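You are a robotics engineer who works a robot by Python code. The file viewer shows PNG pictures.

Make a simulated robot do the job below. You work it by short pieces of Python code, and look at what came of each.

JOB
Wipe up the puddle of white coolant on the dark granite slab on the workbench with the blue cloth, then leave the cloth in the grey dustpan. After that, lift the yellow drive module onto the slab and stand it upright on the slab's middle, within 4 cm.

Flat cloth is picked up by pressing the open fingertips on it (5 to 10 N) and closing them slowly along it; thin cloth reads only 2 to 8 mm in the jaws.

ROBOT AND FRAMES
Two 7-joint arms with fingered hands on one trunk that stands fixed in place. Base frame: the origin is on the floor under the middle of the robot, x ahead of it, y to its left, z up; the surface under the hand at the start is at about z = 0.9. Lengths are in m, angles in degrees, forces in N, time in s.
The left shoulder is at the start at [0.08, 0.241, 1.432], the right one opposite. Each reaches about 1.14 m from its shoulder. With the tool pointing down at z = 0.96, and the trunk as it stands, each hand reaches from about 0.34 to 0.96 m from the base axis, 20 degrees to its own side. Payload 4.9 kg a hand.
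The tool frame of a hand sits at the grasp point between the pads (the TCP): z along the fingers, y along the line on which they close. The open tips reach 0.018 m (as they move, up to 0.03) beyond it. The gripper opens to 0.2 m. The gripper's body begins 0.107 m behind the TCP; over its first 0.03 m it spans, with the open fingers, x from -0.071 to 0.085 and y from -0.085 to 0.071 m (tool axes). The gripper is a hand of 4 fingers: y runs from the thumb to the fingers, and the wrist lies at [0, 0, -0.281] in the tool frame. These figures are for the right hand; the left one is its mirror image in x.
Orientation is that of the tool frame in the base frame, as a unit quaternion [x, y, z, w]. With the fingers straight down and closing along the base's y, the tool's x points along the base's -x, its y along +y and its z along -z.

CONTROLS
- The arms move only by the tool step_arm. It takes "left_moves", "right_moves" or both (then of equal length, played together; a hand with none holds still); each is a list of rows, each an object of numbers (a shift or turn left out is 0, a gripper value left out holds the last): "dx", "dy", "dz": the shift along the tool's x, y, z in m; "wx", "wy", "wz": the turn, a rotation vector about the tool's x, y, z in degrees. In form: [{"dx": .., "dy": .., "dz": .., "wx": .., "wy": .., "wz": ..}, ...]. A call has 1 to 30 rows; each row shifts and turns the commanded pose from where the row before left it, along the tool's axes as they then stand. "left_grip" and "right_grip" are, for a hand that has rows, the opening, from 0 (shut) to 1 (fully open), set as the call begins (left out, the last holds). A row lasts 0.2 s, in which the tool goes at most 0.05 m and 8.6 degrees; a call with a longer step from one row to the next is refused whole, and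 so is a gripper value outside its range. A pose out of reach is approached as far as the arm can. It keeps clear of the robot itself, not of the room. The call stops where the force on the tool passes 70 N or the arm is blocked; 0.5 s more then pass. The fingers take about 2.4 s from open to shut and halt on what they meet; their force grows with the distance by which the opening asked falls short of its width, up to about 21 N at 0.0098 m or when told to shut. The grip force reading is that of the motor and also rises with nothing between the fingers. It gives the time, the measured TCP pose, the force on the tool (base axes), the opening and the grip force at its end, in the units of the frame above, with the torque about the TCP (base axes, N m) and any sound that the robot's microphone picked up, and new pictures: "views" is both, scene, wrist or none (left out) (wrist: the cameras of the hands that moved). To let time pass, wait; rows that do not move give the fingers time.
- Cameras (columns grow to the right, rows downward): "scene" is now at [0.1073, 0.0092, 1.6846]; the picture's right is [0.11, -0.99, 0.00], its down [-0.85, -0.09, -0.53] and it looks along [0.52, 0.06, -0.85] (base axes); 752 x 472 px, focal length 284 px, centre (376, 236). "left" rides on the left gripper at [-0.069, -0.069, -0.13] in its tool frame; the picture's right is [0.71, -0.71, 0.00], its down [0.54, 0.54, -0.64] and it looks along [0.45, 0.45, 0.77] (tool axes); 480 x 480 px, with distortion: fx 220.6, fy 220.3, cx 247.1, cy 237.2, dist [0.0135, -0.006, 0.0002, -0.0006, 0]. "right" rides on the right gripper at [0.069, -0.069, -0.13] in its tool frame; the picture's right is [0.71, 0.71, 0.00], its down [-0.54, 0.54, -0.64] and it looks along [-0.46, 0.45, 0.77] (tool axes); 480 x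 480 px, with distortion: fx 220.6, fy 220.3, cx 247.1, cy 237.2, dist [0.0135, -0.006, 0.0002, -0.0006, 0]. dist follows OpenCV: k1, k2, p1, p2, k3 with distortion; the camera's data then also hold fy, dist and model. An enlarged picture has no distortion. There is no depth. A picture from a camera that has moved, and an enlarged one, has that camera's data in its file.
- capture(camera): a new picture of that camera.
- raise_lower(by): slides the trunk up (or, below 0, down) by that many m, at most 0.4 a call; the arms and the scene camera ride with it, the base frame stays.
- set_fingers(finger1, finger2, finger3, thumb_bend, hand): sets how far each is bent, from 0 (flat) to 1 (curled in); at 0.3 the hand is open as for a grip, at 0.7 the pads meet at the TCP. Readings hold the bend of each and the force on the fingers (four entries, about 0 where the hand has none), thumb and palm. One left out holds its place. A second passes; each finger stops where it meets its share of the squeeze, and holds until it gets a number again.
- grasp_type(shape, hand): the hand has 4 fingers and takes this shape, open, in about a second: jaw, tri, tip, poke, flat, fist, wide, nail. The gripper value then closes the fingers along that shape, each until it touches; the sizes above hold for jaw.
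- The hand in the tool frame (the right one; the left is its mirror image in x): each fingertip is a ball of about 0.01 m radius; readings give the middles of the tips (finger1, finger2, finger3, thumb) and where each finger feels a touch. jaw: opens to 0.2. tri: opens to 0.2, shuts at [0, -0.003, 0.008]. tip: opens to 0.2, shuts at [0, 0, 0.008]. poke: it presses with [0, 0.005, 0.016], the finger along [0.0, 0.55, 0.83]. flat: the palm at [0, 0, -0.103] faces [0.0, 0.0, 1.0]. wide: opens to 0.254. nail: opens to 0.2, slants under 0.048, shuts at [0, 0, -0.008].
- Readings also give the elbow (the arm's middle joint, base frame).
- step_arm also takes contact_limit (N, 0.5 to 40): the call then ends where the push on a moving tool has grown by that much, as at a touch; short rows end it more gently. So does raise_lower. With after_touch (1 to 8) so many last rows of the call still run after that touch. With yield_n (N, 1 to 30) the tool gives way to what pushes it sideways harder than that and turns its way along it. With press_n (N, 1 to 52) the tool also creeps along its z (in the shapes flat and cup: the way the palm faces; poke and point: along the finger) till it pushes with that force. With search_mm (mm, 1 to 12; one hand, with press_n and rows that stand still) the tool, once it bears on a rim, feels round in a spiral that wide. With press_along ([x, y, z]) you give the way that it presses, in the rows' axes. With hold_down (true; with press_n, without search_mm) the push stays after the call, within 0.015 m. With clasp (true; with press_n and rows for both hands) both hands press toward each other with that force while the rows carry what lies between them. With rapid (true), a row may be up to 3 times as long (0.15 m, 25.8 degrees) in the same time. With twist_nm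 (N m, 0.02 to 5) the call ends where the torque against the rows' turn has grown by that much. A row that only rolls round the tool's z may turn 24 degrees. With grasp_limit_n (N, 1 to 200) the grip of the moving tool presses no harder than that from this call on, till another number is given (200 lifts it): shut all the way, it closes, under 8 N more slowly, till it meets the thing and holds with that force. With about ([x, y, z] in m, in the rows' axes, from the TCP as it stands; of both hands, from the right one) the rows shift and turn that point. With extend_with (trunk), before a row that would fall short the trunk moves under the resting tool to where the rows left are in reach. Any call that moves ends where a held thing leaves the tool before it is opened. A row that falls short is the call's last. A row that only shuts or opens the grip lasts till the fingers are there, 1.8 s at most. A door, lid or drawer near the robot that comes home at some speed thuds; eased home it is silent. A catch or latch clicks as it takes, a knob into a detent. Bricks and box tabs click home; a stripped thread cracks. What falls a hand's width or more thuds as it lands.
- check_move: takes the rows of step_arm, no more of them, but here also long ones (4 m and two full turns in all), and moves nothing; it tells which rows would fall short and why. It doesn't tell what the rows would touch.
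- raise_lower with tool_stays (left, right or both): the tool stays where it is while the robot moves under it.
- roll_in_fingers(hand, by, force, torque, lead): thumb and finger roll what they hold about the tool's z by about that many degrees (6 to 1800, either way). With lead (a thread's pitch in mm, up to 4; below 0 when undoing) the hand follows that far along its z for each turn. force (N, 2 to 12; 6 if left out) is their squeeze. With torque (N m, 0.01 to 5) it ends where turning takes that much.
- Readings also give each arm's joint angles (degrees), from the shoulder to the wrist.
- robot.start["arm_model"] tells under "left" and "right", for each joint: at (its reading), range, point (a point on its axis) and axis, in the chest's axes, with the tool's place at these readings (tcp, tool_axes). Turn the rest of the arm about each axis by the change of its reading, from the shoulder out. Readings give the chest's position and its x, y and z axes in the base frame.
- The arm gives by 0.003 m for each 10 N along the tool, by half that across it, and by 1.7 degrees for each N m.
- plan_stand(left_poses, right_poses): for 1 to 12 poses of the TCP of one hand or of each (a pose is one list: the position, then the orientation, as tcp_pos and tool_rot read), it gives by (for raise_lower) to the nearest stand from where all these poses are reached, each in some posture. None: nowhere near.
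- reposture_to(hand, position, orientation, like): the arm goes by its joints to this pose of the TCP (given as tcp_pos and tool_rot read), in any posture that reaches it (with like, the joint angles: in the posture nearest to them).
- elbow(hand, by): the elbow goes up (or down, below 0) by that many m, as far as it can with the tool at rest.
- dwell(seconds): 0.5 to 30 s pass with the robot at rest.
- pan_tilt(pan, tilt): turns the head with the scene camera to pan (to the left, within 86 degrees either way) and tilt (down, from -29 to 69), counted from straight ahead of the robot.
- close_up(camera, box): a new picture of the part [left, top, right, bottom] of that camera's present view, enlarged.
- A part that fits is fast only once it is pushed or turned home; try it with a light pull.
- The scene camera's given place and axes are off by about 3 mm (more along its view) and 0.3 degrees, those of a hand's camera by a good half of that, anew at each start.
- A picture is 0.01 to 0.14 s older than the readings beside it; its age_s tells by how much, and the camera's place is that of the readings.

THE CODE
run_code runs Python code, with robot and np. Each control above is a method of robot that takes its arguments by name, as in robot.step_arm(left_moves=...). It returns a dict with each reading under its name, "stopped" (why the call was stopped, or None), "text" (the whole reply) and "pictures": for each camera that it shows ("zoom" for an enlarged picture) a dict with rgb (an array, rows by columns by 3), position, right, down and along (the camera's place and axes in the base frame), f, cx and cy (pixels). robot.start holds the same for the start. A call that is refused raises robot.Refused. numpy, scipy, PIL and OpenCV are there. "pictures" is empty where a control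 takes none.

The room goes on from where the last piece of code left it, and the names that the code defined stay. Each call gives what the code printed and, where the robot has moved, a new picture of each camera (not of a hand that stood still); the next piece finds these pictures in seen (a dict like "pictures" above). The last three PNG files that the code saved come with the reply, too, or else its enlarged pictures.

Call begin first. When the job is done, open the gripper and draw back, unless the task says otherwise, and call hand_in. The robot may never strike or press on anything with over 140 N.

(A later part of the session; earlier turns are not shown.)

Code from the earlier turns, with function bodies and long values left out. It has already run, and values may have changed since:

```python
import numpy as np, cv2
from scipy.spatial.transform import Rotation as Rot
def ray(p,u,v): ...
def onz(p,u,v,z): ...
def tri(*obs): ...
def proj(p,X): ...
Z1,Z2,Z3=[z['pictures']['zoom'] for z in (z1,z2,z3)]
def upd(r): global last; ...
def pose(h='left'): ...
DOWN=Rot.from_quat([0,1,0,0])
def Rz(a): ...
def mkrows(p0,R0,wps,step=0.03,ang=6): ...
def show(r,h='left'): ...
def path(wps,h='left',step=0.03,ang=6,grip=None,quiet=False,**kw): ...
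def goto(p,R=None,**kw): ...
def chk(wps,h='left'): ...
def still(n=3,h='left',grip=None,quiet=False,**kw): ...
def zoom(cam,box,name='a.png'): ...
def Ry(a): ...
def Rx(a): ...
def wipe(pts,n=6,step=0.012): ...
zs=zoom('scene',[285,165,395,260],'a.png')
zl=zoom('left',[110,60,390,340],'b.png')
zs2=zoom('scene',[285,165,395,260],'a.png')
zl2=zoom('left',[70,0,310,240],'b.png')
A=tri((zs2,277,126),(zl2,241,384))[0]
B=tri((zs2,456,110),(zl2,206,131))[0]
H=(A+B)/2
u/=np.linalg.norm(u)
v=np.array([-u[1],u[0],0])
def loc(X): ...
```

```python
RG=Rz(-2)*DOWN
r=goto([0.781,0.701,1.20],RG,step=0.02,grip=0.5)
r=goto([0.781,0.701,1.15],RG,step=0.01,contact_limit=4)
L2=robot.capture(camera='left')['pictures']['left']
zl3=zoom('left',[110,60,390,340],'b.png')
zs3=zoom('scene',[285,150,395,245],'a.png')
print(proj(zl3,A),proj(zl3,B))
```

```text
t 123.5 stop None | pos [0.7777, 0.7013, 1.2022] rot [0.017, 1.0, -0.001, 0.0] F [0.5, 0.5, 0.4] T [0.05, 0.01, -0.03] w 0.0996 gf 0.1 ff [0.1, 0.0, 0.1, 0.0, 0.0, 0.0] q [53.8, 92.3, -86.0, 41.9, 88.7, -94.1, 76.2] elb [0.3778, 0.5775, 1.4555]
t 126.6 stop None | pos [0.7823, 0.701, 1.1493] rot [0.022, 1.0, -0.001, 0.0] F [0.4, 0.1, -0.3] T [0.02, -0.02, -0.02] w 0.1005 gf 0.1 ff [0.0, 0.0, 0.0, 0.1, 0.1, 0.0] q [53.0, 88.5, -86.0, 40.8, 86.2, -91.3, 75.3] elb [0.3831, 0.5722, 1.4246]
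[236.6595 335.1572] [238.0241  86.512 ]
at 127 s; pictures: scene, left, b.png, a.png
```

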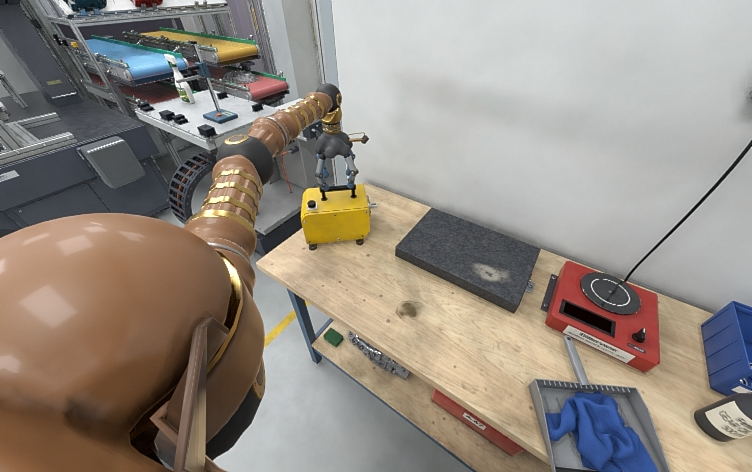

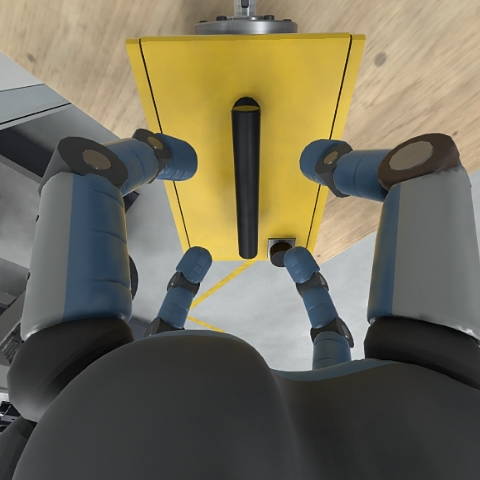

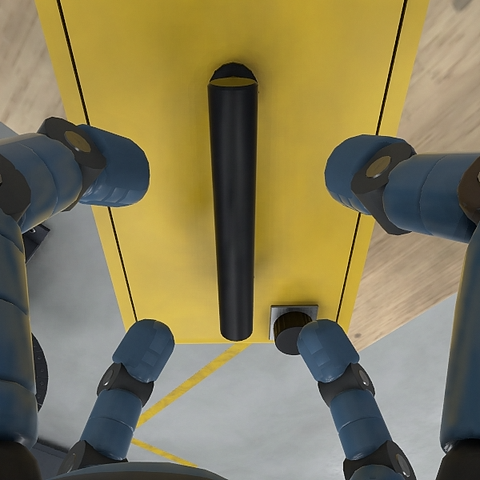

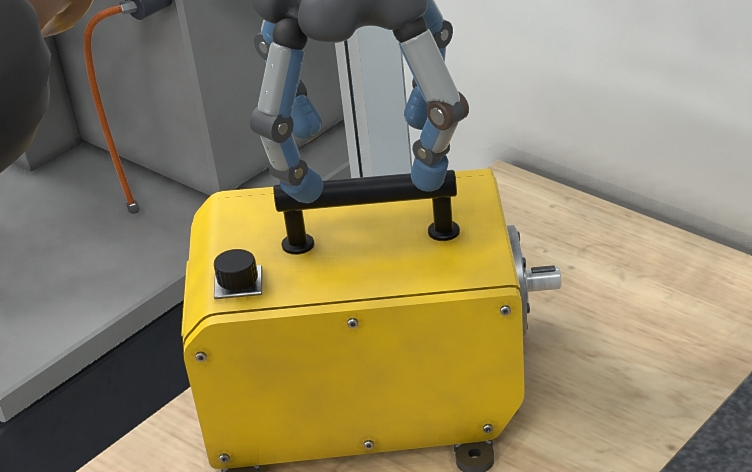

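```python
r=goto([0.7815,0.7015,1.10],RG,step=0.008,contact_limit=4)
r=goto([0.7815,0.7015,1.075],RG,step=0.002,contact_limit=3)
print(r['left_fingertips'])
ztouch=pose()[0][2]
r=upd(robot.step_arm(left_moves=[dict(dz=-0.003),dict(dz=0),dict(dz=0)]));show(r)
zs3=zoom('scene',[295,160,385,225],'a.png')
```

```text
t 128.9 stop None | pos [0.783, 0.7016, 1.0994] rot [0.017, 1.0, -0.001, -0.001] F [0.7, 0.1, -0.2] T [0.0, -0.02, 0.04] w 0.1005 gf 0.0 ff [0.0, 0.0, 0.1, 0.0, 0.1, 0.1] q [52.5, 85.9, -88.4, 39.5, 86.3, -87.7, 75.1] elb [0.382, 0.5696, 1.4032]
t 132.2 stop stopped in row 13 (left hand): the force on the tool changed by as much as was asked; the commanded pose now lies on the row's line, as far along as the tool got | pos [0.7802, 0.7014, 1.0761] rot [0.017, 1.0, 0.001, 0.002] F [1.2, -0.5, 0.6] T [0.01, 0.04, 0.02] w 0.1006 gf 0.0 ff [0.1, 0.1, 0.5, 0.0, 0.1, 0.0] q [53.0, 84.2, -88.3, 40.3, 84.8, -86.2, 75.6] elb [0.381, 0.5715, 1.3882]
[[-0.0603, -0.0002, 0.0083], [0.0004, 0.0597, 0.0084], [0.0599, 0.0007, 0.0077], [0.0005, -0.0608, 0.0083]]
t 132.9 stop None | pos [0.78, 0.7021, 1.0814] rot [0.017, 1.0, 0.001, 0.003] F [0.2, 0.1, 0.1] T [0.02, 0.01, 0.0] w 0.1006 gf 0.1 ff [0.1, 0.0, 0.0, 0.0, 0.0, 0.0] q [53.1, 84.3, -88.2, 40.7, 84.8, -86.4, 75.8] elb [0.3795, 0.5732, 1.3903]
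at 133 s; pictures: scene, left, a.png
```

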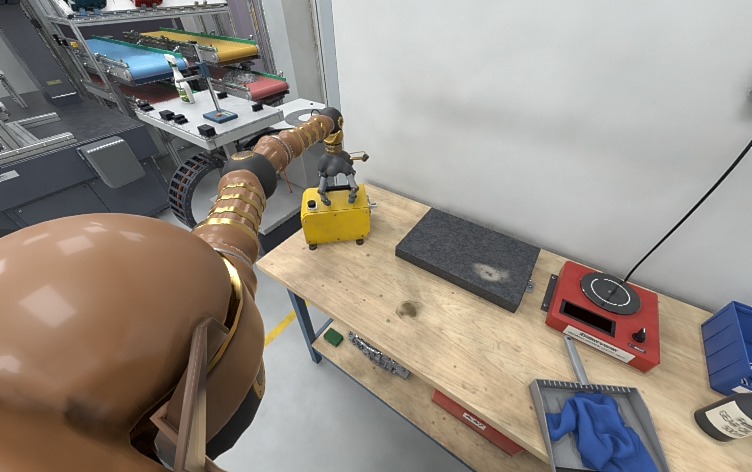

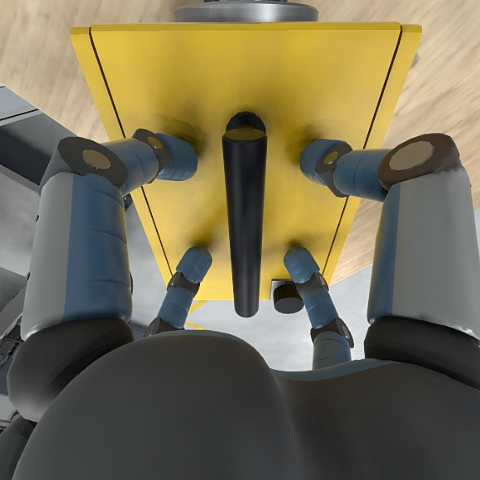

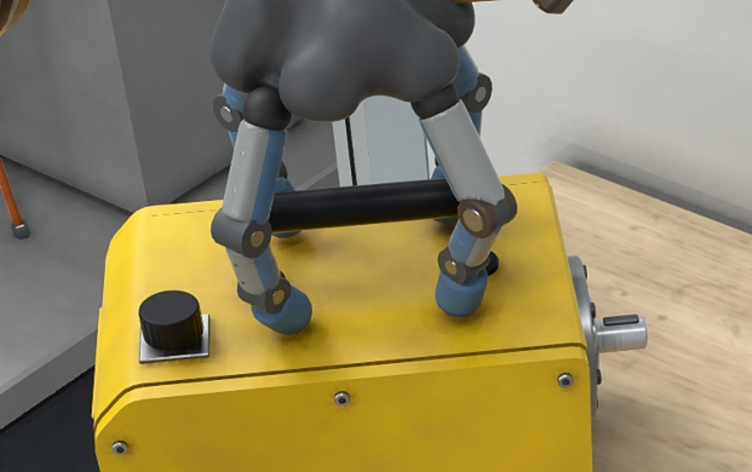

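```python
for g in [0.35,0.2,0.0]:
    r=still(4,grip=g);print(r['left_fingertips'],r['left_bend'])
r=still(4);print(r['text'])
zs3=zoom('scene',[295,160,385,225],'a.png')
```

```text
t 134.7 stop None | pos [0.78, 0.7022, 1.0813] rot [0.017, 1.0, 0.001, 0.003] F [-0.4, 0.0, -0.2] T [-0.01, -0.01, 0.02] w 0.0696 gf 0.1 ff [0.0, 0.0, 0.0, 0.0, 0.0, 0.0] q [53.1, 84.3, -88.2, 40.7, 84.8, -86.4, 75.8] elb [0.3813, 0.5696, 1.3892]
[[-0.0454, -0.0005, 0.0082], [0.0006, 0.0434, 0.0084], [0.0439, 0.0006, 0.0077], [-0.0001, -0.045, 0.0079]] [0.56, 0.56, 0.56, 0.56]
t 136.5 stop None | pos [0.7801, 0.7021, 1.0813] rot [0.017, 1.0, 0.001, 0.003] F [0.1, -0.2, 0.7] T [-0.02, -0.03, 0.0] w 0.0398 gf 0.0 ff [0.0, 0.0, 0.0, 0.0, 0.1, 0.0] q [53.1, 84.3, -88.2, 40.7, 84.8, -86.4, 75.8] elb [0.3813, 0.5696, 1.3892]
[[-0.0288, 0.0001, 0.0077], [0.0, 0.0289, 0.0077], [0.0284, 0.0002, 0.0083], [0.0002, -0.0303, 0.0081]] [0.63, 0.62, 0.62, 0.62]
t 139.0 stop None | pos [0.78, 0.7017, 1.081] rot [0.017, 1.0, 0.002, 0.003] F [-1.2, -2.3, 0.3] T [0.05, 0.01, -0.03] w 0.0 gf 13.3 ff [0.0, 0.3, 0.1, 0.0, 2.1, 0.1] q [53.2, 84.3, -88.2, 40.9, 84.8, -86.3, 75.9] elb [0.3813, 0.5696, 1.3892]
[[-0.011, -0.0003, 0.0089], [0.0003, 0.0093, 0.0083], [0.0109, -0.0002, 0.007], [-0.0003, -0.0089, 0.0086]] [0.69, 0.7, 0.69, 0.7]
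t 140.3 stop None | pos [0.78, 0.7018, 1.0809] rot [0.017, 1.0, 0.002, 0.003] F [-2.1, -1.3, 0.0] T [0.01, 0.0, 0.0] w 0.0 gf 17.4 ff [0.0, 0.3, 0.1, 0.0, 2.3, 0.0] q [53.2, 84.3, -88.2, 40.9, 84.8, -86.3, 75.9] elb [0.3813, 0.5696, 1.3892]
time: 140.3
left_tcp_pos: [0.78, 0.7018, 1.0809]
left_tool_rot: [0.017, 1.0, 0.002, 0.003]
left_wrist_force: [-2.1, -1.3, 0.0]
left_mean force: [-0.87, -1.56, -0.11]
left_ft_torque: [0.01, 0.0, 0.0]
left_grip_width: 0.0
left_gripper_force: 17.4
left_shape: jaw
left_bend: [0.69, 0.7, 0.7, 0.7]
left_finger forces: [0.0, 0.3, 0.1, 0.0, 2.3, 0.0]
left_fingertips: [[-0.011, -0.0003, 0.0089], [0.0003, 0.0093, 0.0083], [0.0109, -0.0002, 0.007], [0.0004, -0.0086, 0.0083]]
left_touch: [-, -, -, [-0.0071, -0.0173, -0.0192]]
left_joint angles: [53.2, 84.3, -88.2, 40.9, 84.8, -86.3, 75.9]
left_elbow: [0.3813, 0.5696, 1.3892]
right_tcp_pos: [0.5487, -0.6766, 1.2808]
right_tool_rot: [0.341, 0.94, 0.002, 0.0]
right_wrist_force: [-0.4, 0.0, -0.1]
right_mean force: [-0.07, 0.03, 0.2]
right_ft_torque: [0.0, -0.03, 0.01]
right_grip_width: 0.2001
right_gripper_force: 0.0
right_shape: jaw
right_bend: [0.3, 0.3, 0.3, 0.3]
right_finger forces: [0.0, 0.0, 0.0, 0.0, 0.0, 0.1]
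right_fingertips: [[0.1085, -0.0007, 0.0086], [0.0009, 0.109, 0.0082], [-0.1085, -0.0003, 0.0085], [0.0008, -0.11, 0.0078]]
right_joint angles: [88.3, 95.8, -79.4, 93.6, 96.7, -99.8, -43.6]
right_elbow: [0.1351, -0.6834, 1.485]
left joints allow a turn about the tool's z of: [240.0, -90.0]
trunk travel left (down, up): [-0.451, 0.389]
chest position: [0.0054, -0.0015, 1.4317]
chest axes: [[1.0, 0.0, -0.0041], [0.0, 1.0, 0.0004], [0.0041, -0.0004, 1.0]]
head pan, tilt: [35.1, 42.1]
at 140 s; pictures: scene, left, a.png
```

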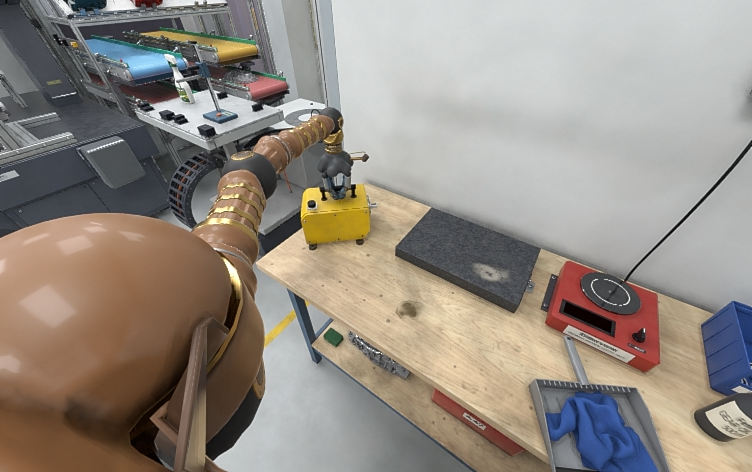

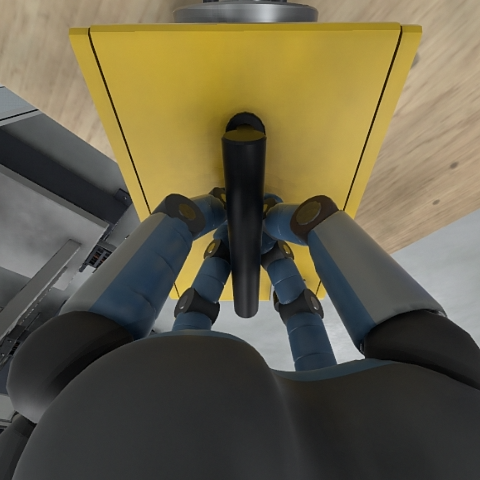

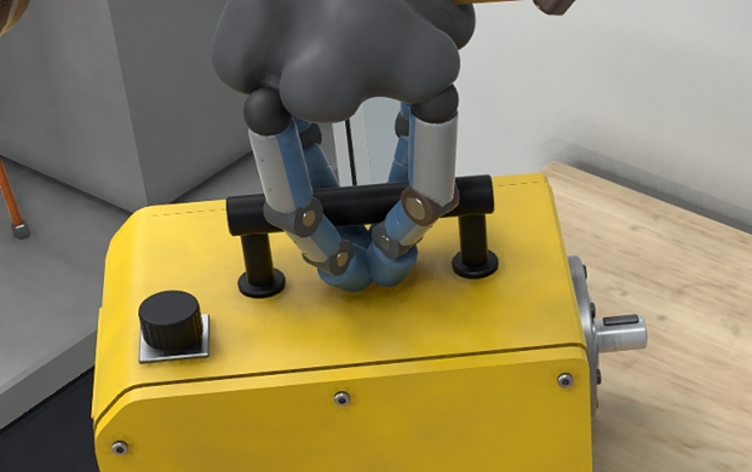

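```python
for i in range(7):
    r=upd(robot.step_arm(left_moves=[dict(dz=-0.002),dict(dz=-0.002),dict(dz=0),dict(dz=0)]));show(r)
    print('   ',r.get('left_mean force'),r['left_fingertips'])
    if r['stopped'] or r['left_grip_width']>0.018 or r['left_wrist_force'][2]<-52: break
zs3=zoom('scene',[285,160,395,260],'a.png')
```

```text
t 141.3 stop None | pos [0.781, 0.7001, 1.082] rot [0.018, 1.0, 0.003, 0.002] F [-2.2, -1.9, -3.9] T [0.12, -0.06, -0.08] w 0.0 gf 20.7 ff [0.0, 1.0, 0.0, 0.0, 5.2, 0.1] q [53.3, 84.4, -88.2, 41.2, 84.7, -86.5, 76.0] elb [0.3782, 0.5733, 1.3873]
    [-1.92, -3.09, -3.89] [[-0.0106, -0.0005, 0.0074], [0.0006, 0.0084, 0.0078], [0.0102, 0.0009, 0.0079], [0.0004, -0.0086, 0.0083]]
t 142.2 stop None | pos [0.7799, 0.7016, 1.0838] rot [0.018, 1.0, 0.003, 0.002] F [-2.4, -3.3, -8.2] T [0.1, 0.01, -0.13] w 0.0 gf 21.4 ff [0.8, 3.3, 0.0, 0.0, 7.3, 0.0] q [53.5, 84.5, -88.0, 41.5, 84.7, -86.7, 76.0] elb [0.3764, 0.575, 1.3921]
    [-2.25, -2.31, -8.15] [[-0.0106, -0.0005, 0.0074], [0.0006, 0.0084, 0.0078], [0.0102, 0.0009, 0.0079], [0.0004, -0.0086, 0.0083]]
t 143.1 stop None | pos [0.7803, 0.7013, 1.0851] rot [0.019, 1.0, 0.003, 0.001] F [-1.9, -3.2, -12.9] T [0.08, 0.02, -0.18] w 0.0 gf 20.5 ff [1.8, 4.7, 0.1, 0.1, 8.5, 0.0] q [53.6, 84.7, -87.9, 41.8, 84.7, -87.0, 76.0] elb [0.3768, 0.5758, 1.3912]
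    [-2.56, -2.98, -12.51] [[-0.0106, -0.0005, 0.0074], [0.0006, 0.0084, 0.0078], [0.0102, 0.0009, 0.0079], [0.0004, -0.0086, 0.0083]]
t 144.0 stop None | pos [0.7798, 0.7018, 1.0869] rot [0.019, 1.0, 0.003, 0.0] F [-2.5, -2.2, -18.3] T [0.13, 0.03, -0.21] w 0.0 gf 20.6 ff [2.0, 4.4, 0.1, 0.0, 8.5, 0.0] q [53.7, 84.8, -87.8, 42.0, 84.6, -87.2, 76.1] elb [0.3774, 0.5765, 1.3924]
    [-2.43, -2.74, -18.4] [[-0.0111, 0.0004, 0.008], [0.0006, 0.0084, 0.0078], [0.0102, 0.0009, 0.0079], [-0.0003, -0.0092, 0.0101]]
t 145.0 stop None | pos [0.7808, 0.7026, 1.0876] rot [0.019, 1.0, 0.002, -0.001] F [-0.4, -1.9, -24.6] T [0.11, 0.1, -0.18] w 0.0 gf 20.8 ff [2.1, 3.0, 0.1, 0.1, 5.6, 0.0] q [53.7, 84.8, -87.7, 42.1, 84.6, -87.4, 76.2] elb [0.3757, 0.5746, 1.3942]
    [-1.31, -1.99, -22.92] [[-0.0111, 0.0004, 0.008], [-0.0011, 0.0088, 0.0081], [0.0102, 0.0009, 0.0079], [-0.0003, -0.0092, 0.0101]]
t 146.0 stop None | pos [0.7818, 0.7052, 1.091] rot [0.017, 1.0, 0.001, -0.001] F [0.5, 1.6, -32.3] T [0.06, 0.15, -0.11] w 0.0 gf 21.1 ff [1.9, 0.6, 0.0, 0.0, 2.1, 0.0] q [53.7, 85.1, -87.4, 42.0, 84.6, -87.7, 76.2] elb [0.3763, 0.5782, 1.3956]
    [-0.68, 1.02, -32.96] [[-0.0111, 0.0004, 0.008], [-0.0011, 0.0095, 0.0091], [0.0102, 0.0009, 0.0079], [-0.0003, -0.0092, 0.0101]]
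t 147.3 stop None | pos [0.7838, 0.7027, 1.1063] rot [0.016, 1.0, -0.002, 0.002] F [0.6, -1.0, -36.2] T [-0.08, -0.08, -0.02] w 0.0 gf 20.6 ff [3.6, 36.1, 0.0, 0.0, 1.1, 0.0] q [53.9, 85.8, -86.5, 42.3, 84.8, -88.6, 76.4] elb [0.3778, 0.5768, 1.4039]
    [-0.5, 0.34, -34.79] [[-0.011, 0.0014, 0.0081], [0.0005, 0.0096, 0.0091], [0.0102, 0.0009, 0.0079], [-0.0003, -0.0092, 0.0101]]
at 147 s; pictures: scene, left, a.png
```

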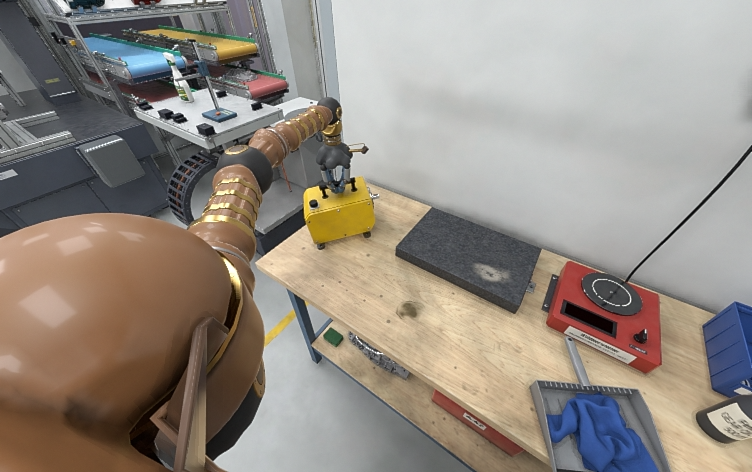

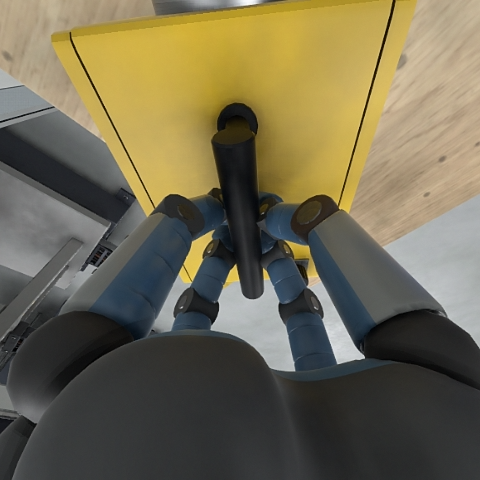

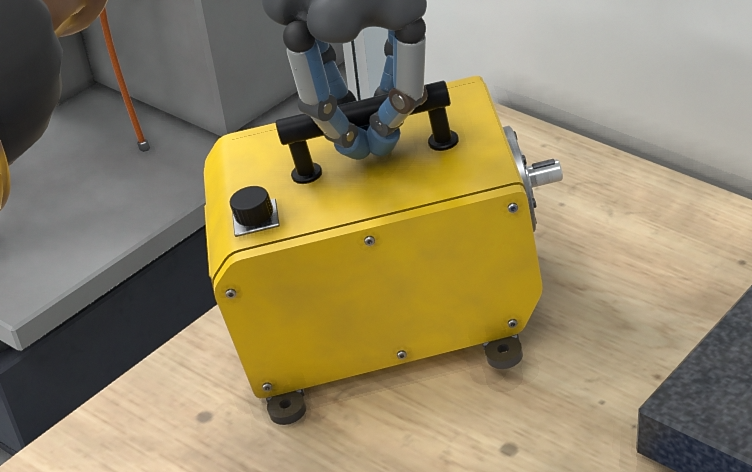

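```python
for i in range(12):
    r=upd(robot.step_arm(left_moves=[dict(dz=0.0015),dict(dz=0.0015),dict(dz=0),dict(dz=0)]));show(r)
    if r['stopped'] or r['left_mean force'][2]>-2.5: break
zs3=zoom('scene',[285,160,395,260],'a.png')
```

```text
t 148.1 stop None | pos [0.7829, 0.7033, 1.1044] rot [0.017, 1.0, 0.0, 0.001] F [0.7, -2.6, -32.4] T [-0.06, -0.02, -0.03] w 0.0 gf 21.5 ff [3.7, 34.6, 0.1, 0.0, 0.9, 0.0] q [53.9, 85.7, -86.6, 42.2, 84.6, -88.5, 76.4] elb [0.376, 0.5769, 1.4017]
t 149.0 stop None | pos [0.7833, 0.7027, 1.1017] rot [0.017, 1.0, 0.001, 0.0] F [2.1, -1.8, -30.2] T [0.04, 0.08, 0.02] w 0.0 gf 21.3 ff [3.4, 33.5, 0.0, 0.0, 0.6, 0.1] q [53.9, 85.5, -86.6, 42.2, 84.4, -88.4, 76.4] elb [0.377, 0.5784, 1.4013]
t 150.1 stop None | pos [0.7822, 0.7036, 1.0983] rot [0.016, 1.0, 0.002, -0.001] F [0.3, -1.8, -28.9] T [0.09, 0.18, -0.03] w 0.0 gf 21.1 ff [2.8, 0.0, 0.0, 0.0, 0.3, 0.1] q [53.6, 85.3, -86.7, 42.0, 84.1, -88.4, 76.4] elb [0.3785, 0.5768, 1.4001]
t 151.0 stop None | pos [0.7819, 0.7023, 1.097] rot [0.016, 1.0, 0.002, -0.001] F [2.4, -2.0, -27.2] T [0.17, 0.22, -0.02] w 0.0 gf 21.2 ff [2.5, 0.0, 0.0, 0.1, 0.2, 0.0] q [53.6, 85.1, -86.7, 42.0, 83.9, -88.2, 76.4] elb [0.3794, 0.5782, 1.3962]
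t 151.9 stop None | pos [0.7833, 0.7041, 1.0954] rot [0.017, 1.0, 0.004, -0.001] F [2.9, -1.4, -26.0] T [0.2, 0.25, -0.03] w 0.0 gf 21.2 ff [2.4, 0.1, 0.1, 0.1, 0.2, 0.0] q [53.5, 85.0, -86.7, 41.7, 83.8, -88.1, 76.3] elb [0.3793, 0.572, 1.3963]
t 152.8 stop None | pos [0.7814, 0.7035, 1.0916] rot [0.017, 1.0, 0.005, -0.001] F [3.2, -1.9, -25.2] T [0.17, 0.28, 0.02] w 0.0 gf 20.6 ff [2.3, 0.0, 0.1, 0.1, 0.1, 0.0] q [53.3, 84.8, -86.7, 41.5, 83.6, -88.0, 76.3] elb [0.3793, 0.575, 1.3948]
t 153.7 stop None | pos [0.7824, 0.7024, 1.09] rot [0.017, 1.0, 0.005, 0.0] F [3.5, -2.9, -21.9] T [0.19, 0.29, 0.02] w 0.0 gf 21.2 ff [2.2, 0.1, 0.0, 0.1, 0.1, 0.0] q [53.4, 84.7, -86.7, 41.6, 83.5, -87.8, 76.3] elb [0.3776, 0.5745, 1.3948]
t 154.6 stop None | pos [0.7824, 0.7024, 1.0898] rot [0.016, 1.0, 0.003, -0.001] F [4.9, -2.9, -18.9] T [0.16, 0.24, -0.04] w 0.0 gf 21.3 ff [2.5, 0.0, 0.0, 0.1, 0.2, 0.1] q [53.4, 84.6, -86.6, 41.6, 83.4, -87.7, 76.3] elb [0.3776, 0.5745, 1.3948]
t 155.5 stop None | pos [0.7826, 0.7024, 1.0896] rot [0.016, 1.0, 0.003, 0.0] F [1.3, -3.5, -15.1] T [0.18, 0.19, 0.02] w 0.0 gf 21.0 ff [2.6, 0.0, 0.1, 0.0, 0.2, 0.1] q [53.2, 84.5, -86.5, 41.2, 83.4, -87.6, 76.0] elb [0.38, 0.5716, 1.3945]
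t 156.4 stop None | pos [0.7834, 0.7027, 1.089] rot [0.017, 1.0, 0.005, 0.003] F [-0.7, -4.2, -7.9] T [0.12, 0.07, -0.03] w 0.0 gf 21.4 ff [2.2, 0.1, 0.2, 0.0, 0.2, 0.1] q [53.1, 84.3, -86.4, 40.9, 83.2, -87.4, 75.8] elb [0.378, 0.5708, 1.3929]
t 157.3 stop None | pos [0.7835, 0.7025, 1.0885] rot [0.016, 1.0, 0.005, 0.004] F [0.5, -2.5, -1.9] T [0.06, -0.01, -0.05] w 0.0 gf 20.8 ff [2.8, 0.2, 0.1, 0.0, 0.5, 0.0] q [53.1, 84.2, -86.2, 40.8, 83.1, -87.2, 75.7] elb [0.3785, 0.5759, 1.3917]
at 157 s; pictures: scene, left, a.png
```

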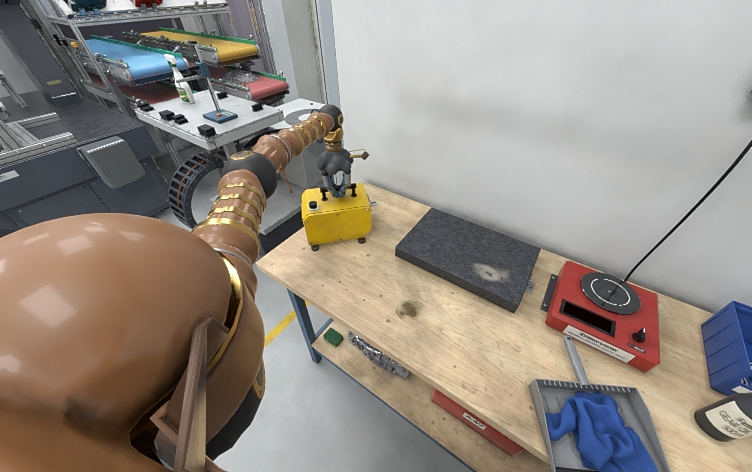

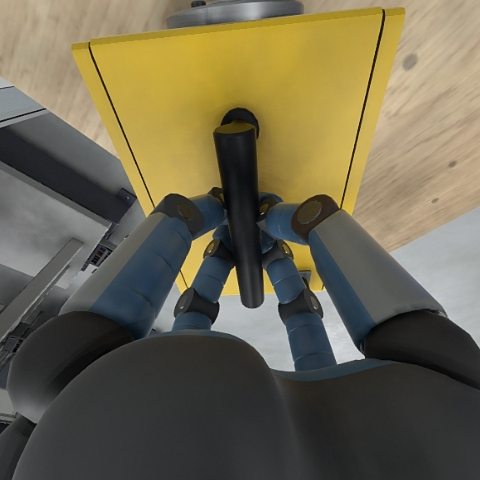

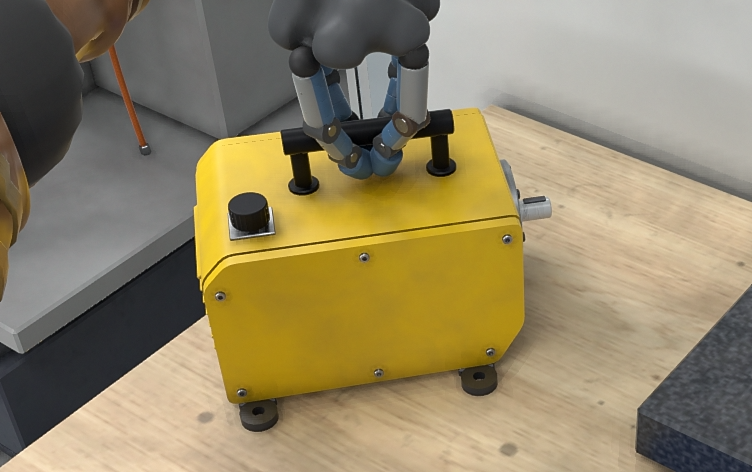

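```python
r=upd(robot.step_arm(left_moves=[dict(dz=0.002),dict(dz=0.002),dict(dz=0),dict(dz=0)],contact_limit=5));show(r)
r=still(5,grip=0.3)
zs4=zoom('scene',[295,160,385,225],'a.png')
zl4=zoom('left',[110,60,390,340],'b.png')
```

```text
t 158.4 stop stopped in row 3 (left hand): the force on the tool changed by as much as was asked; the commanded pose now lies on the row's line, as far along as the tool got | pos [0.7833, 0.7037, 1.0887] rot [0.016, 1.0, 0.005, 0.003] F [2.6, -1.3, -23.8] T [0.09, 0.2, 0.08] w 0.0 gf 20.7 ff [2.5, 0.0, 0.1, 0.1, 0.3, 0.1] q [53.4, 84.4, -85.9, 41.7, 82.7, -87.7, 76.3] elb [0.379, 0.5737, 1.3927]
t 162.1 stop None | pos [0.7821, 0.7012, 1.0906] rot [0.016, 1.0, 0.006, -0.006] F [0.3, -0.2, -0.5] T [-0.02, 0.0, 0.01] w 0.0602 gf 0.0 ff [0.0, 0.0, 0.1, 0.1, 0.1, 0.0] q [52.2, 84.4, -85.8, 39.8, 82.4, -88.6, 75.7] elb [0.3848, 0.5654, 1.3949]
at 162 s; pictures: scene, left, a.png, b.png
```

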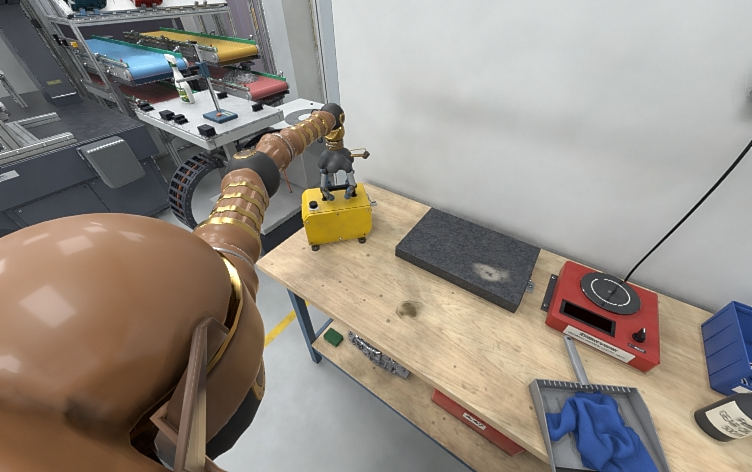

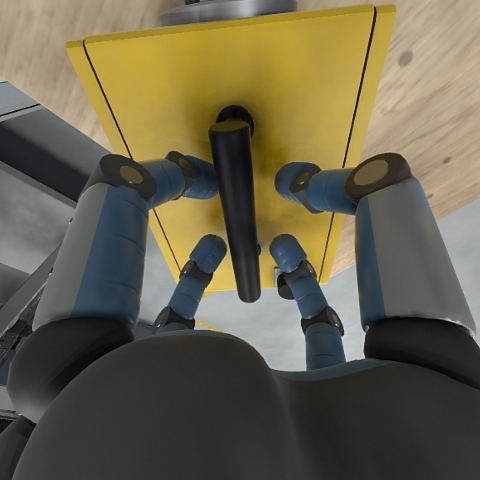

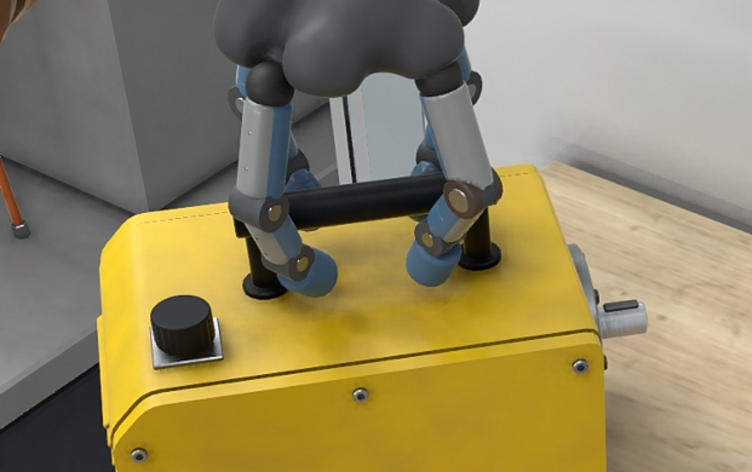

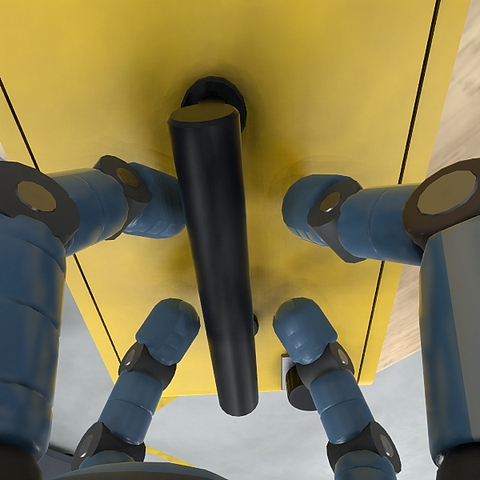

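```python
B2=onz(zl4,204,116,1.106);A2=onz(zl4,239,408,1.106)
print(A2,B2,np.linalg.norm(B2-A2))
H2=(A2+B2)/2;u2=(B2-A2)/np.linalg.norm(B2-A2);a2=np.degrees(np.arctan2(u2[1],u2[0]));print(H2,a2)
print('ref from earlier picture',onz(zl3,233,81,1.106),onz(zl3,237,335,1.106))
G=H2-0.022*u2;G[2]=1.083
RG=Rz(a2+45)*DOWN
print(G)
r=goto(G,RG,step=0.004,ang=1.5,contact_limit=6)
zs4=zoom('scene',[295,160,385,225],'a.png')
```

```text
[0.73   0.7512 1.106 ] [0.8357 0.6549 1.106 ] 0.1430033662138102
[0.7829 0.703  1.106 ] -42.33840674527483
ref from earlier picture [0.8289 0.651  1.106 ] [0.7313 0.7538 1.106 ]
[0.7666 0.7178 1.083 ]
t 163.8 stop None | pos [0.7666, 0.7181, 1.0795] rot [-0.021, 1.0, -0.002, 0.009] F [0.6, 0.6, 0.0] T [-0.02, 0.02, 0.03] w 0.0602 gf 0.1 ff [0.0, 0.0, 0.1, 0.0, 0.0, 0.0] q [55.7, 82.9, -84.8, 42.5, 81.9, -87.0, 78.9] elb [0.3664, 0.5849, 1.3804]
at 164 s; pictures: scene, left, a.png
```

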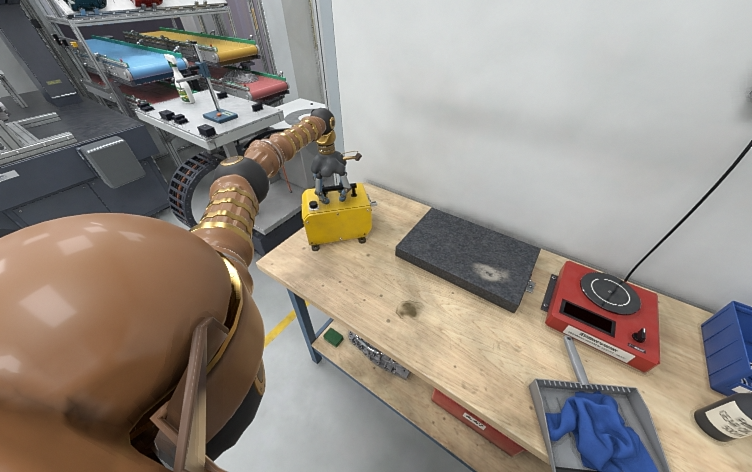

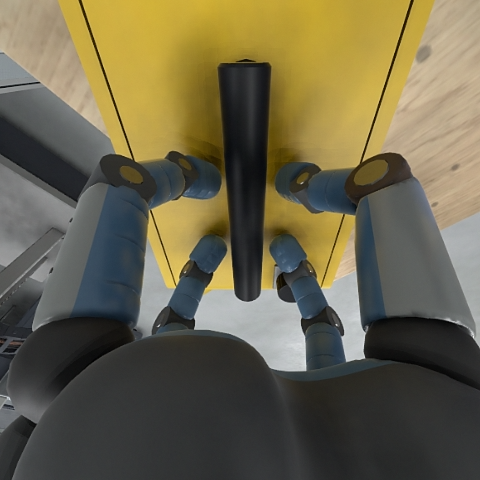

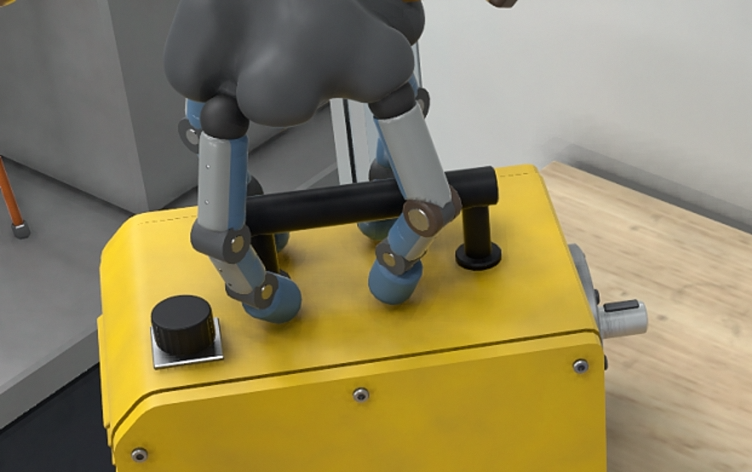

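```python
r=upd(robot.step_arm(left_moves=[dict(dz=-0.002),dict(dz=0),dict(dz=0)]));show(r)
r=still(4,grip=0.15)
r=still(5,grip=0.0);print(r['left_fingertips'],r.get('left_touch'))
r=still(3)
if r['left_grip_width']<0.006:
  for i in range(8):
    r=upd(robot.step_arm(left_moves=[dict(dz=-0.002),dict(dz=-0.002),dict(dz=0),dict(dz=0)]));show(r)
    if r['stopped'] or r['left_grip_width']>0.018 or r['left_wrist_force'][2]<-52: break
zs3=zoom('scene',[285,160,395,260],'a.png')
```

```text
t 164.5 stop None | pos [0.767, 0.7184, 1.081] rot [-0.021, 1.0, -0.002, 0.009] F [-0.1, 0.2, 0.2] T [0.02, -0.04, 0.02] w 0.0602 gf 0.0 ff [0.0, 0.0, 0.0, 0.1, 0.0, 0.0] q [55.6, 83.0, -84.7, 42.3, 81.9, -87.1, 78.8] elb [0.3658, 0.5855, 1.3865]
t 166.1 stop None | pos [0.767, 0.7183, 1.0809] rot [-0.021, 1.0, -0.002, 0.009] F [-0.4, 0.5, -0.7] T [0.01, 0.02, 0.03] w 0.0296 gf 0.0 ff [0.0, 0.1, 0.0, 0.0, 0.0, 0.0] q [55.6, 83.0, -84.7, 42.4, 81.9, -87.1, 78.8] elb [0.3658, 0.5855, 1.3865]
t 168.1 stop None | pos [0.7673, 0.7179, 1.0815] rot [-0.02, 1.0, -0.002, 0.009] F [-1.4, -2.9, -0.9] T [0.06, -0.05, -0.03] w 0.0002 gf 20.4 ff [0.1, 0.0, 0.1, 0.0, 2.9, 0.0] q [55.7, 83.0, -84.8, 42.6, 81.8, -87.1, 78.9] elb [0.3638, 0.5838, 1.3829]
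[[-0.0096, 0.0005, 0.0079], [-0.0007, 0.0094, 0.008], [0.0092, -0.0005, 0.0078], [0.0005, -0.0091, 0.0082]] [None, None, None, [-0.0068, -0.0187, -0.0185]]
t 168.8 stop None | pos [0.7673, 0.718, 1.0815] rot [-0.02, 1.0, -0.002, 0.009] F [-1.2, -2.4, -1.1] T [0.1, -0.04, -0.04] w 0.0002 gf 21.5 ff [0.0, 0.0, 0.1, 0.1, 2.9, 0.0] q [55.7, 83.0, -84.8, 42.6, 81.8, -87.1, 78.9] elb [0.3659, 0.5846, 1.3822]
t 169.7 stop None | pos [0.767, 0.7185, 1.0831] rot [-0.024, 1.0, -0.002, 0.011] F [-1.5, -2.3, -3.4] T [0.13, 0.03, -0.05] w 0.0002 gf 20.8 ff [1.1, 0.2, 0.0, 0.0, 4.6, 0.0] q [56.1, 83.1, -84.5, 43.2, 81.9, -87.4, 79.6] elb [0.3638, 0.5863, 1.3813]
t 170.6 stop None | pos [0.7663, 0.7181, 1.0856] rot [-0.024, 1.0, -0.003, 0.01] F [-0.2, -2.7, -6.9] T [0.1, 0.06, -0.05] w 0.0002 gf 20.8 ff [2.1, 0.9, 0.1, 0.0, 4.2, 0.0] q [56.2, 83.2, -84.4, 43.5, 81.9, -87.6, 79.7] elb [0.3605, 0.586, 1.3823]
t 171.5 stop None | pos [0.7653, 0.7181, 1.088] rot [-0.022, 1.0, -0.002, 0.009] F [-1.6, -2.4, -13.6] T [0.16, 0.05, -0.06] w 0.0002 gf 20.6 ff [1.8, 0.9, 0.0, 0.1, 4.2, 0.1] q [56.2, 83.3, -84.3, 43.7, 81.8, -87.9, 79.8] elb [0.3594, 0.5883, 1.3848]
t 172.4 stop None | pos [0.7661, 0.7184, 1.0871] rot [-0.023, 1.0, -0.003, 0.007] F [-0.8, -3.1, -20.0] T [0.16, 0.15, -0.11] w 0.0002 gf 21.1 ff [1.1, 0.5, 0.0, 0.0, 3.3, 0.0] q [56.3, 83.4, -84.2, 43.9, 81.8, -88.2, 79.8] elb [0.3598, 0.5887, 1.384]
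t 173.3 stop None | pos [0.766, 0.7187, 1.0889] rot [-0.023, 1.0, -0.004, 0.006] F [-0.4, -3.6, -24.3] T [0.2, 0.17, -0.09] w 0.0001 gf 21.1 ff [0.6, 0.2, 0.1, 0.1, 2.2, 0.0] q [56.4, 83.4, -84.1, 44.0, 81.7, -88.4, 79.9] elb [0.3598, 0.5887, 1.384]
t 174.6 stop None | pos [0.7676, 0.7213, 1.0911] rot [-0.024, 1.0, -0.003, 0.007] F [0.9, -0.6, -38.1] T [0.13, 0.21, -0.03] w 0.0 gf 20.9 ff [33.1, 0.0, 0.1, 0.1, 0.4, 0.0] q [56.5, 83.7, -83.9, 44.3, 81.7, -88.7, 80.2] elb [0.3604, 0.5877, 1.3919]
t 175.4 stop None | pos [0.766, 0.7194, 1.0948] rot [-0.024, 1.0, -0.004, 0.007] F [0.5, 0.1, -38.0] T [0.08, 0.21, 0.0] w 0.0 gf 20.1 ff [33.2, 0.0, 0.1, 0.1, 0.3, 0.0] q [56.6, 83.8, -83.7, 44.4, 81.7, -88.9, 80.2] elb [0.3585, 0.5924, 1.3881]
t 176.3 stop None | pos [0.7676, 0.7204, 1.098] rot [-0.024, 1.0, -0.004, 0.007] F [-0.5, 0.4, -36.8] T [0.12, 0.21, 0.03] w 0.0 gf 21.2 ff [33.3, 0.0, 0.0, 0.0, 0.3, 0.0] q [56.5, 84.0, -83.5, 44.4, 81.7, -89.2, 80.3] elb [0.36, 0.5907, 1.3892]
at 176 s; pictures: scene, left, a.png
```

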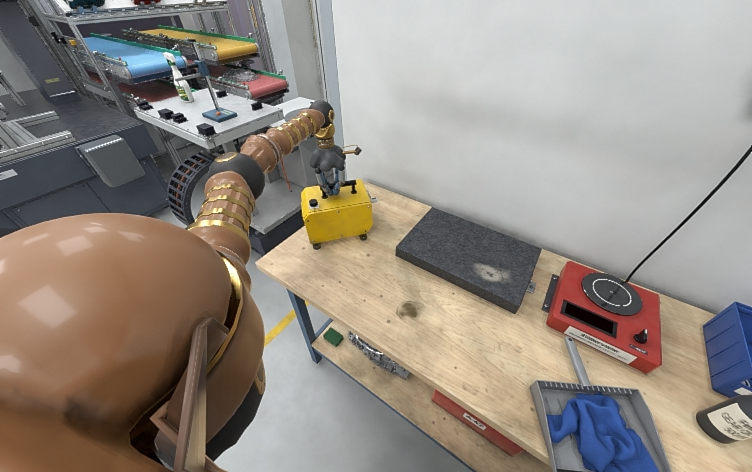

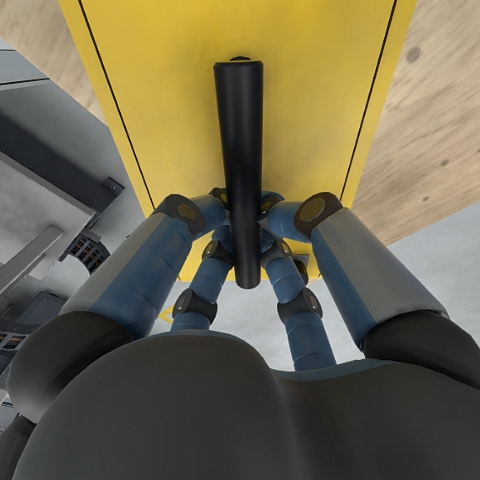

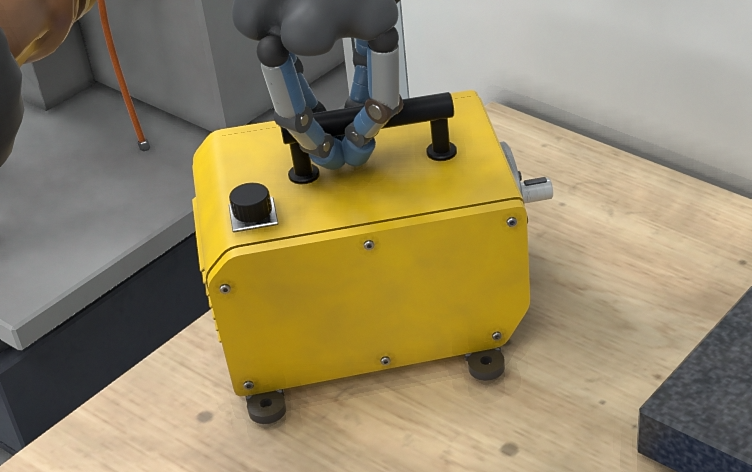

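```python
def smooth(p1,R1,n=30,h='left',**kw):
    p,R=pose(h);p1=np.array(p1,float);rv=(R.inv()*R1).as_rotvec()
    s=(1-np.cos(np.linspace(0,np.pi,n+1)[1:]))/2
    rows=mkrows(p,R,[(p+(p1-p)*a,R*Rot.from_rotvec(rv*a)) for a in s],0.05,8)
    assert len(rows)==n
    r=upd(robot.step_arm(**{h+'_moves':rows},**kw));show(r,h);return r
r=upd(robot.dwell(seconds=3));show(r);print(r['left_fingertips'])
RP=Rz(-48)*DOWN
chk([([0.767,0.72,1.18],RG),([0.84,0.46,1.18],Rz(-22)*DOWN),([0.92,0.20,1.18],RP),([0.92,0.20,1.13],RP),([0.92,0.20,1.24],RP)])
if r['left_grip_width']<0.004:
    r=smooth([0.767,0.72,1.18],RG,n=16);print(r['left_fingertips'])
zs3=zoom('scene',[275,135,415,260],'a.png')
```

```text
t 179.3 stop None | pos [0.7672, 0.7204, 1.0982] rot [-0.024, 1.0, -0.004, 0.007] F [0.1, -0.5, -36.6] T [0.12, 0.25, -0.01] w 0.0 gf 21.3 ff [33.5, 0.0, 0.0, 0.0, 0.3, 0.0] q [56.6, 84.0, -83.5, 44.6, 81.7, -89.2, 80.3] elb [0.3571, 0.5905, 1.3928]
[[-0.0096, 0.0005, 0.0079], [0.0008, 0.0094, 0.0081], [0.0092, -0.0005, 0.0078], [-0.0006, -0.0113, 0.0084]]
every row is in reach
left fingertips at the last pose, as now bent (base frame): [[0.924, 0.19, 1.247], [0.924, 0.205, 1.247], [0.911, 0.205, 1.247], [0.909, 0.191, 1.246]]
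t 182.7 stop None | pos [0.7657, 0.7213, 1.1811] rot [-0.023, 1.0, 0.001, 0.0] F [-0.5, -0.5, -37.2] T [0.12, 0.22, 0.02] w 0.0 gf 21.3 ff [33.6, 0.0, 0.0, 0.0, 0.2, 0.0] q [56.2, 90.3, -83.2, 44.3, 85.1, -94.5, 80.6] elb [0.3632, 0.5886, 1.4368]
[[-0.0096, 0.0005, 0.0079], [-0.0015, 0.0102, 0.0075], [0.0092, -0.0005, 0.0078], [-0.0006, -0.0113, 0.0084]]
at 183 s; pictures: scene, left, a.png
```

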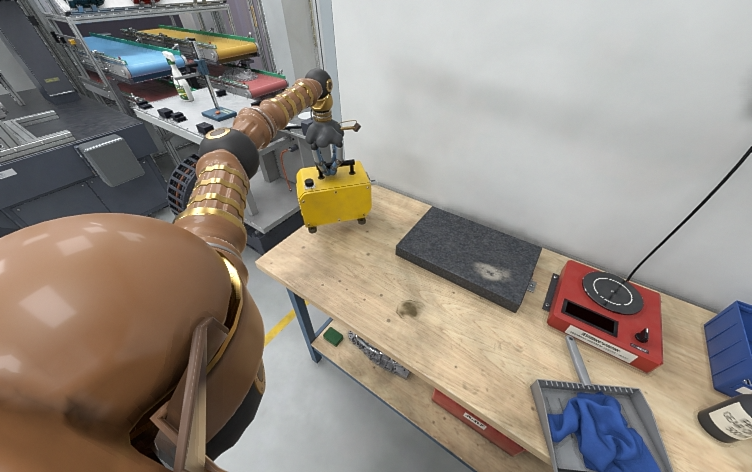

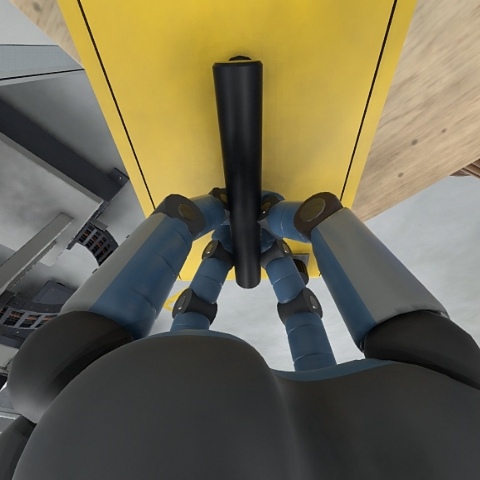

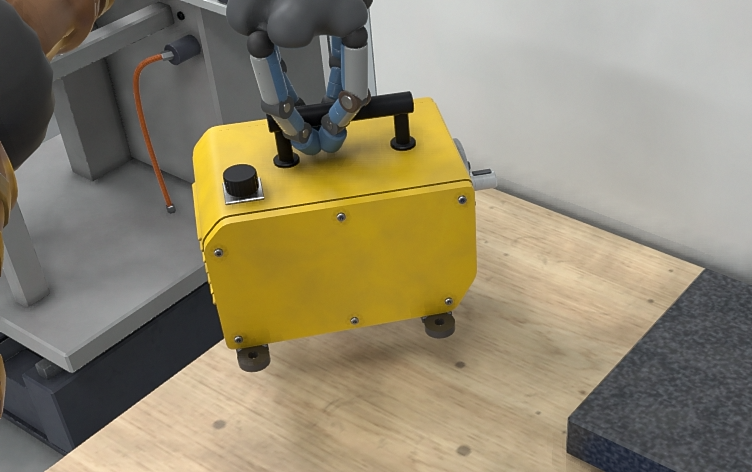

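```python
r=smooth([0.83,0.48,1.18],Rz(-22)*DOWN,n=30);print(r['left_fingertips'])
if not r['stopped'] and r['left_grip_width']<0.005 and r['left_tcp_pos'][2]>1.17:
    r=smooth([0.92,0.20,1.18],RP,n=30);print(r['left_fingertips'])
r=upd(robot.pan_tilt(pan=10,tilt=45))
zs5=zoom('scene',[270,130,470,270],'a.png')
```

```text
t 189.0 stop None | pos [0.8308, 0.4779, 1.1828] rot [0.189, 0.982, 0.0, -0.001] F [1.1, 0.6, -37.0] T [0.23, 0.13, 0.0] w 0.0 gf 20.9 ff [33.8, 0.1, 0.0, 0.0, 33.7, 0.1] q [47.6, 88.7, -82.4, 63.1, 85.1, -95.7, 83.3] elb [0.4122, 0.5433, 1.432]
[[-0.0109, 0.0015, 0.0075], [-0.0015, 0.0102, 0.0075], [0.0091, -0.0001, 0.0078], [-0.0006, -0.0113, 0.0084]]
t 195.2 stop None | pos [0.9195, 0.1979, 1.1816] rot [0.408, 0.913, 0.003, 0.0] F [0.5, 0.1, -37.9] T [0.2, 0.02, -0.02] w 0.0 gf 21.1 ff [34.0, 0.0, 0.0, 0.0, 0.1, 0.1] q [18.2, 88.8, -81.6, 44.5, 82.6, -94.6, 67.8] elb [0.5188, 0.3397, 1.44]
[[-0.0109, 0.0015, 0.0075], [-0.0015, 0.0102, 0.0075], [0.0091, -0.0001, 0.0078], [-0.0006, -0.0113, 0.0084]]
at 196 s; pictures: scene, right, left, a.png
```

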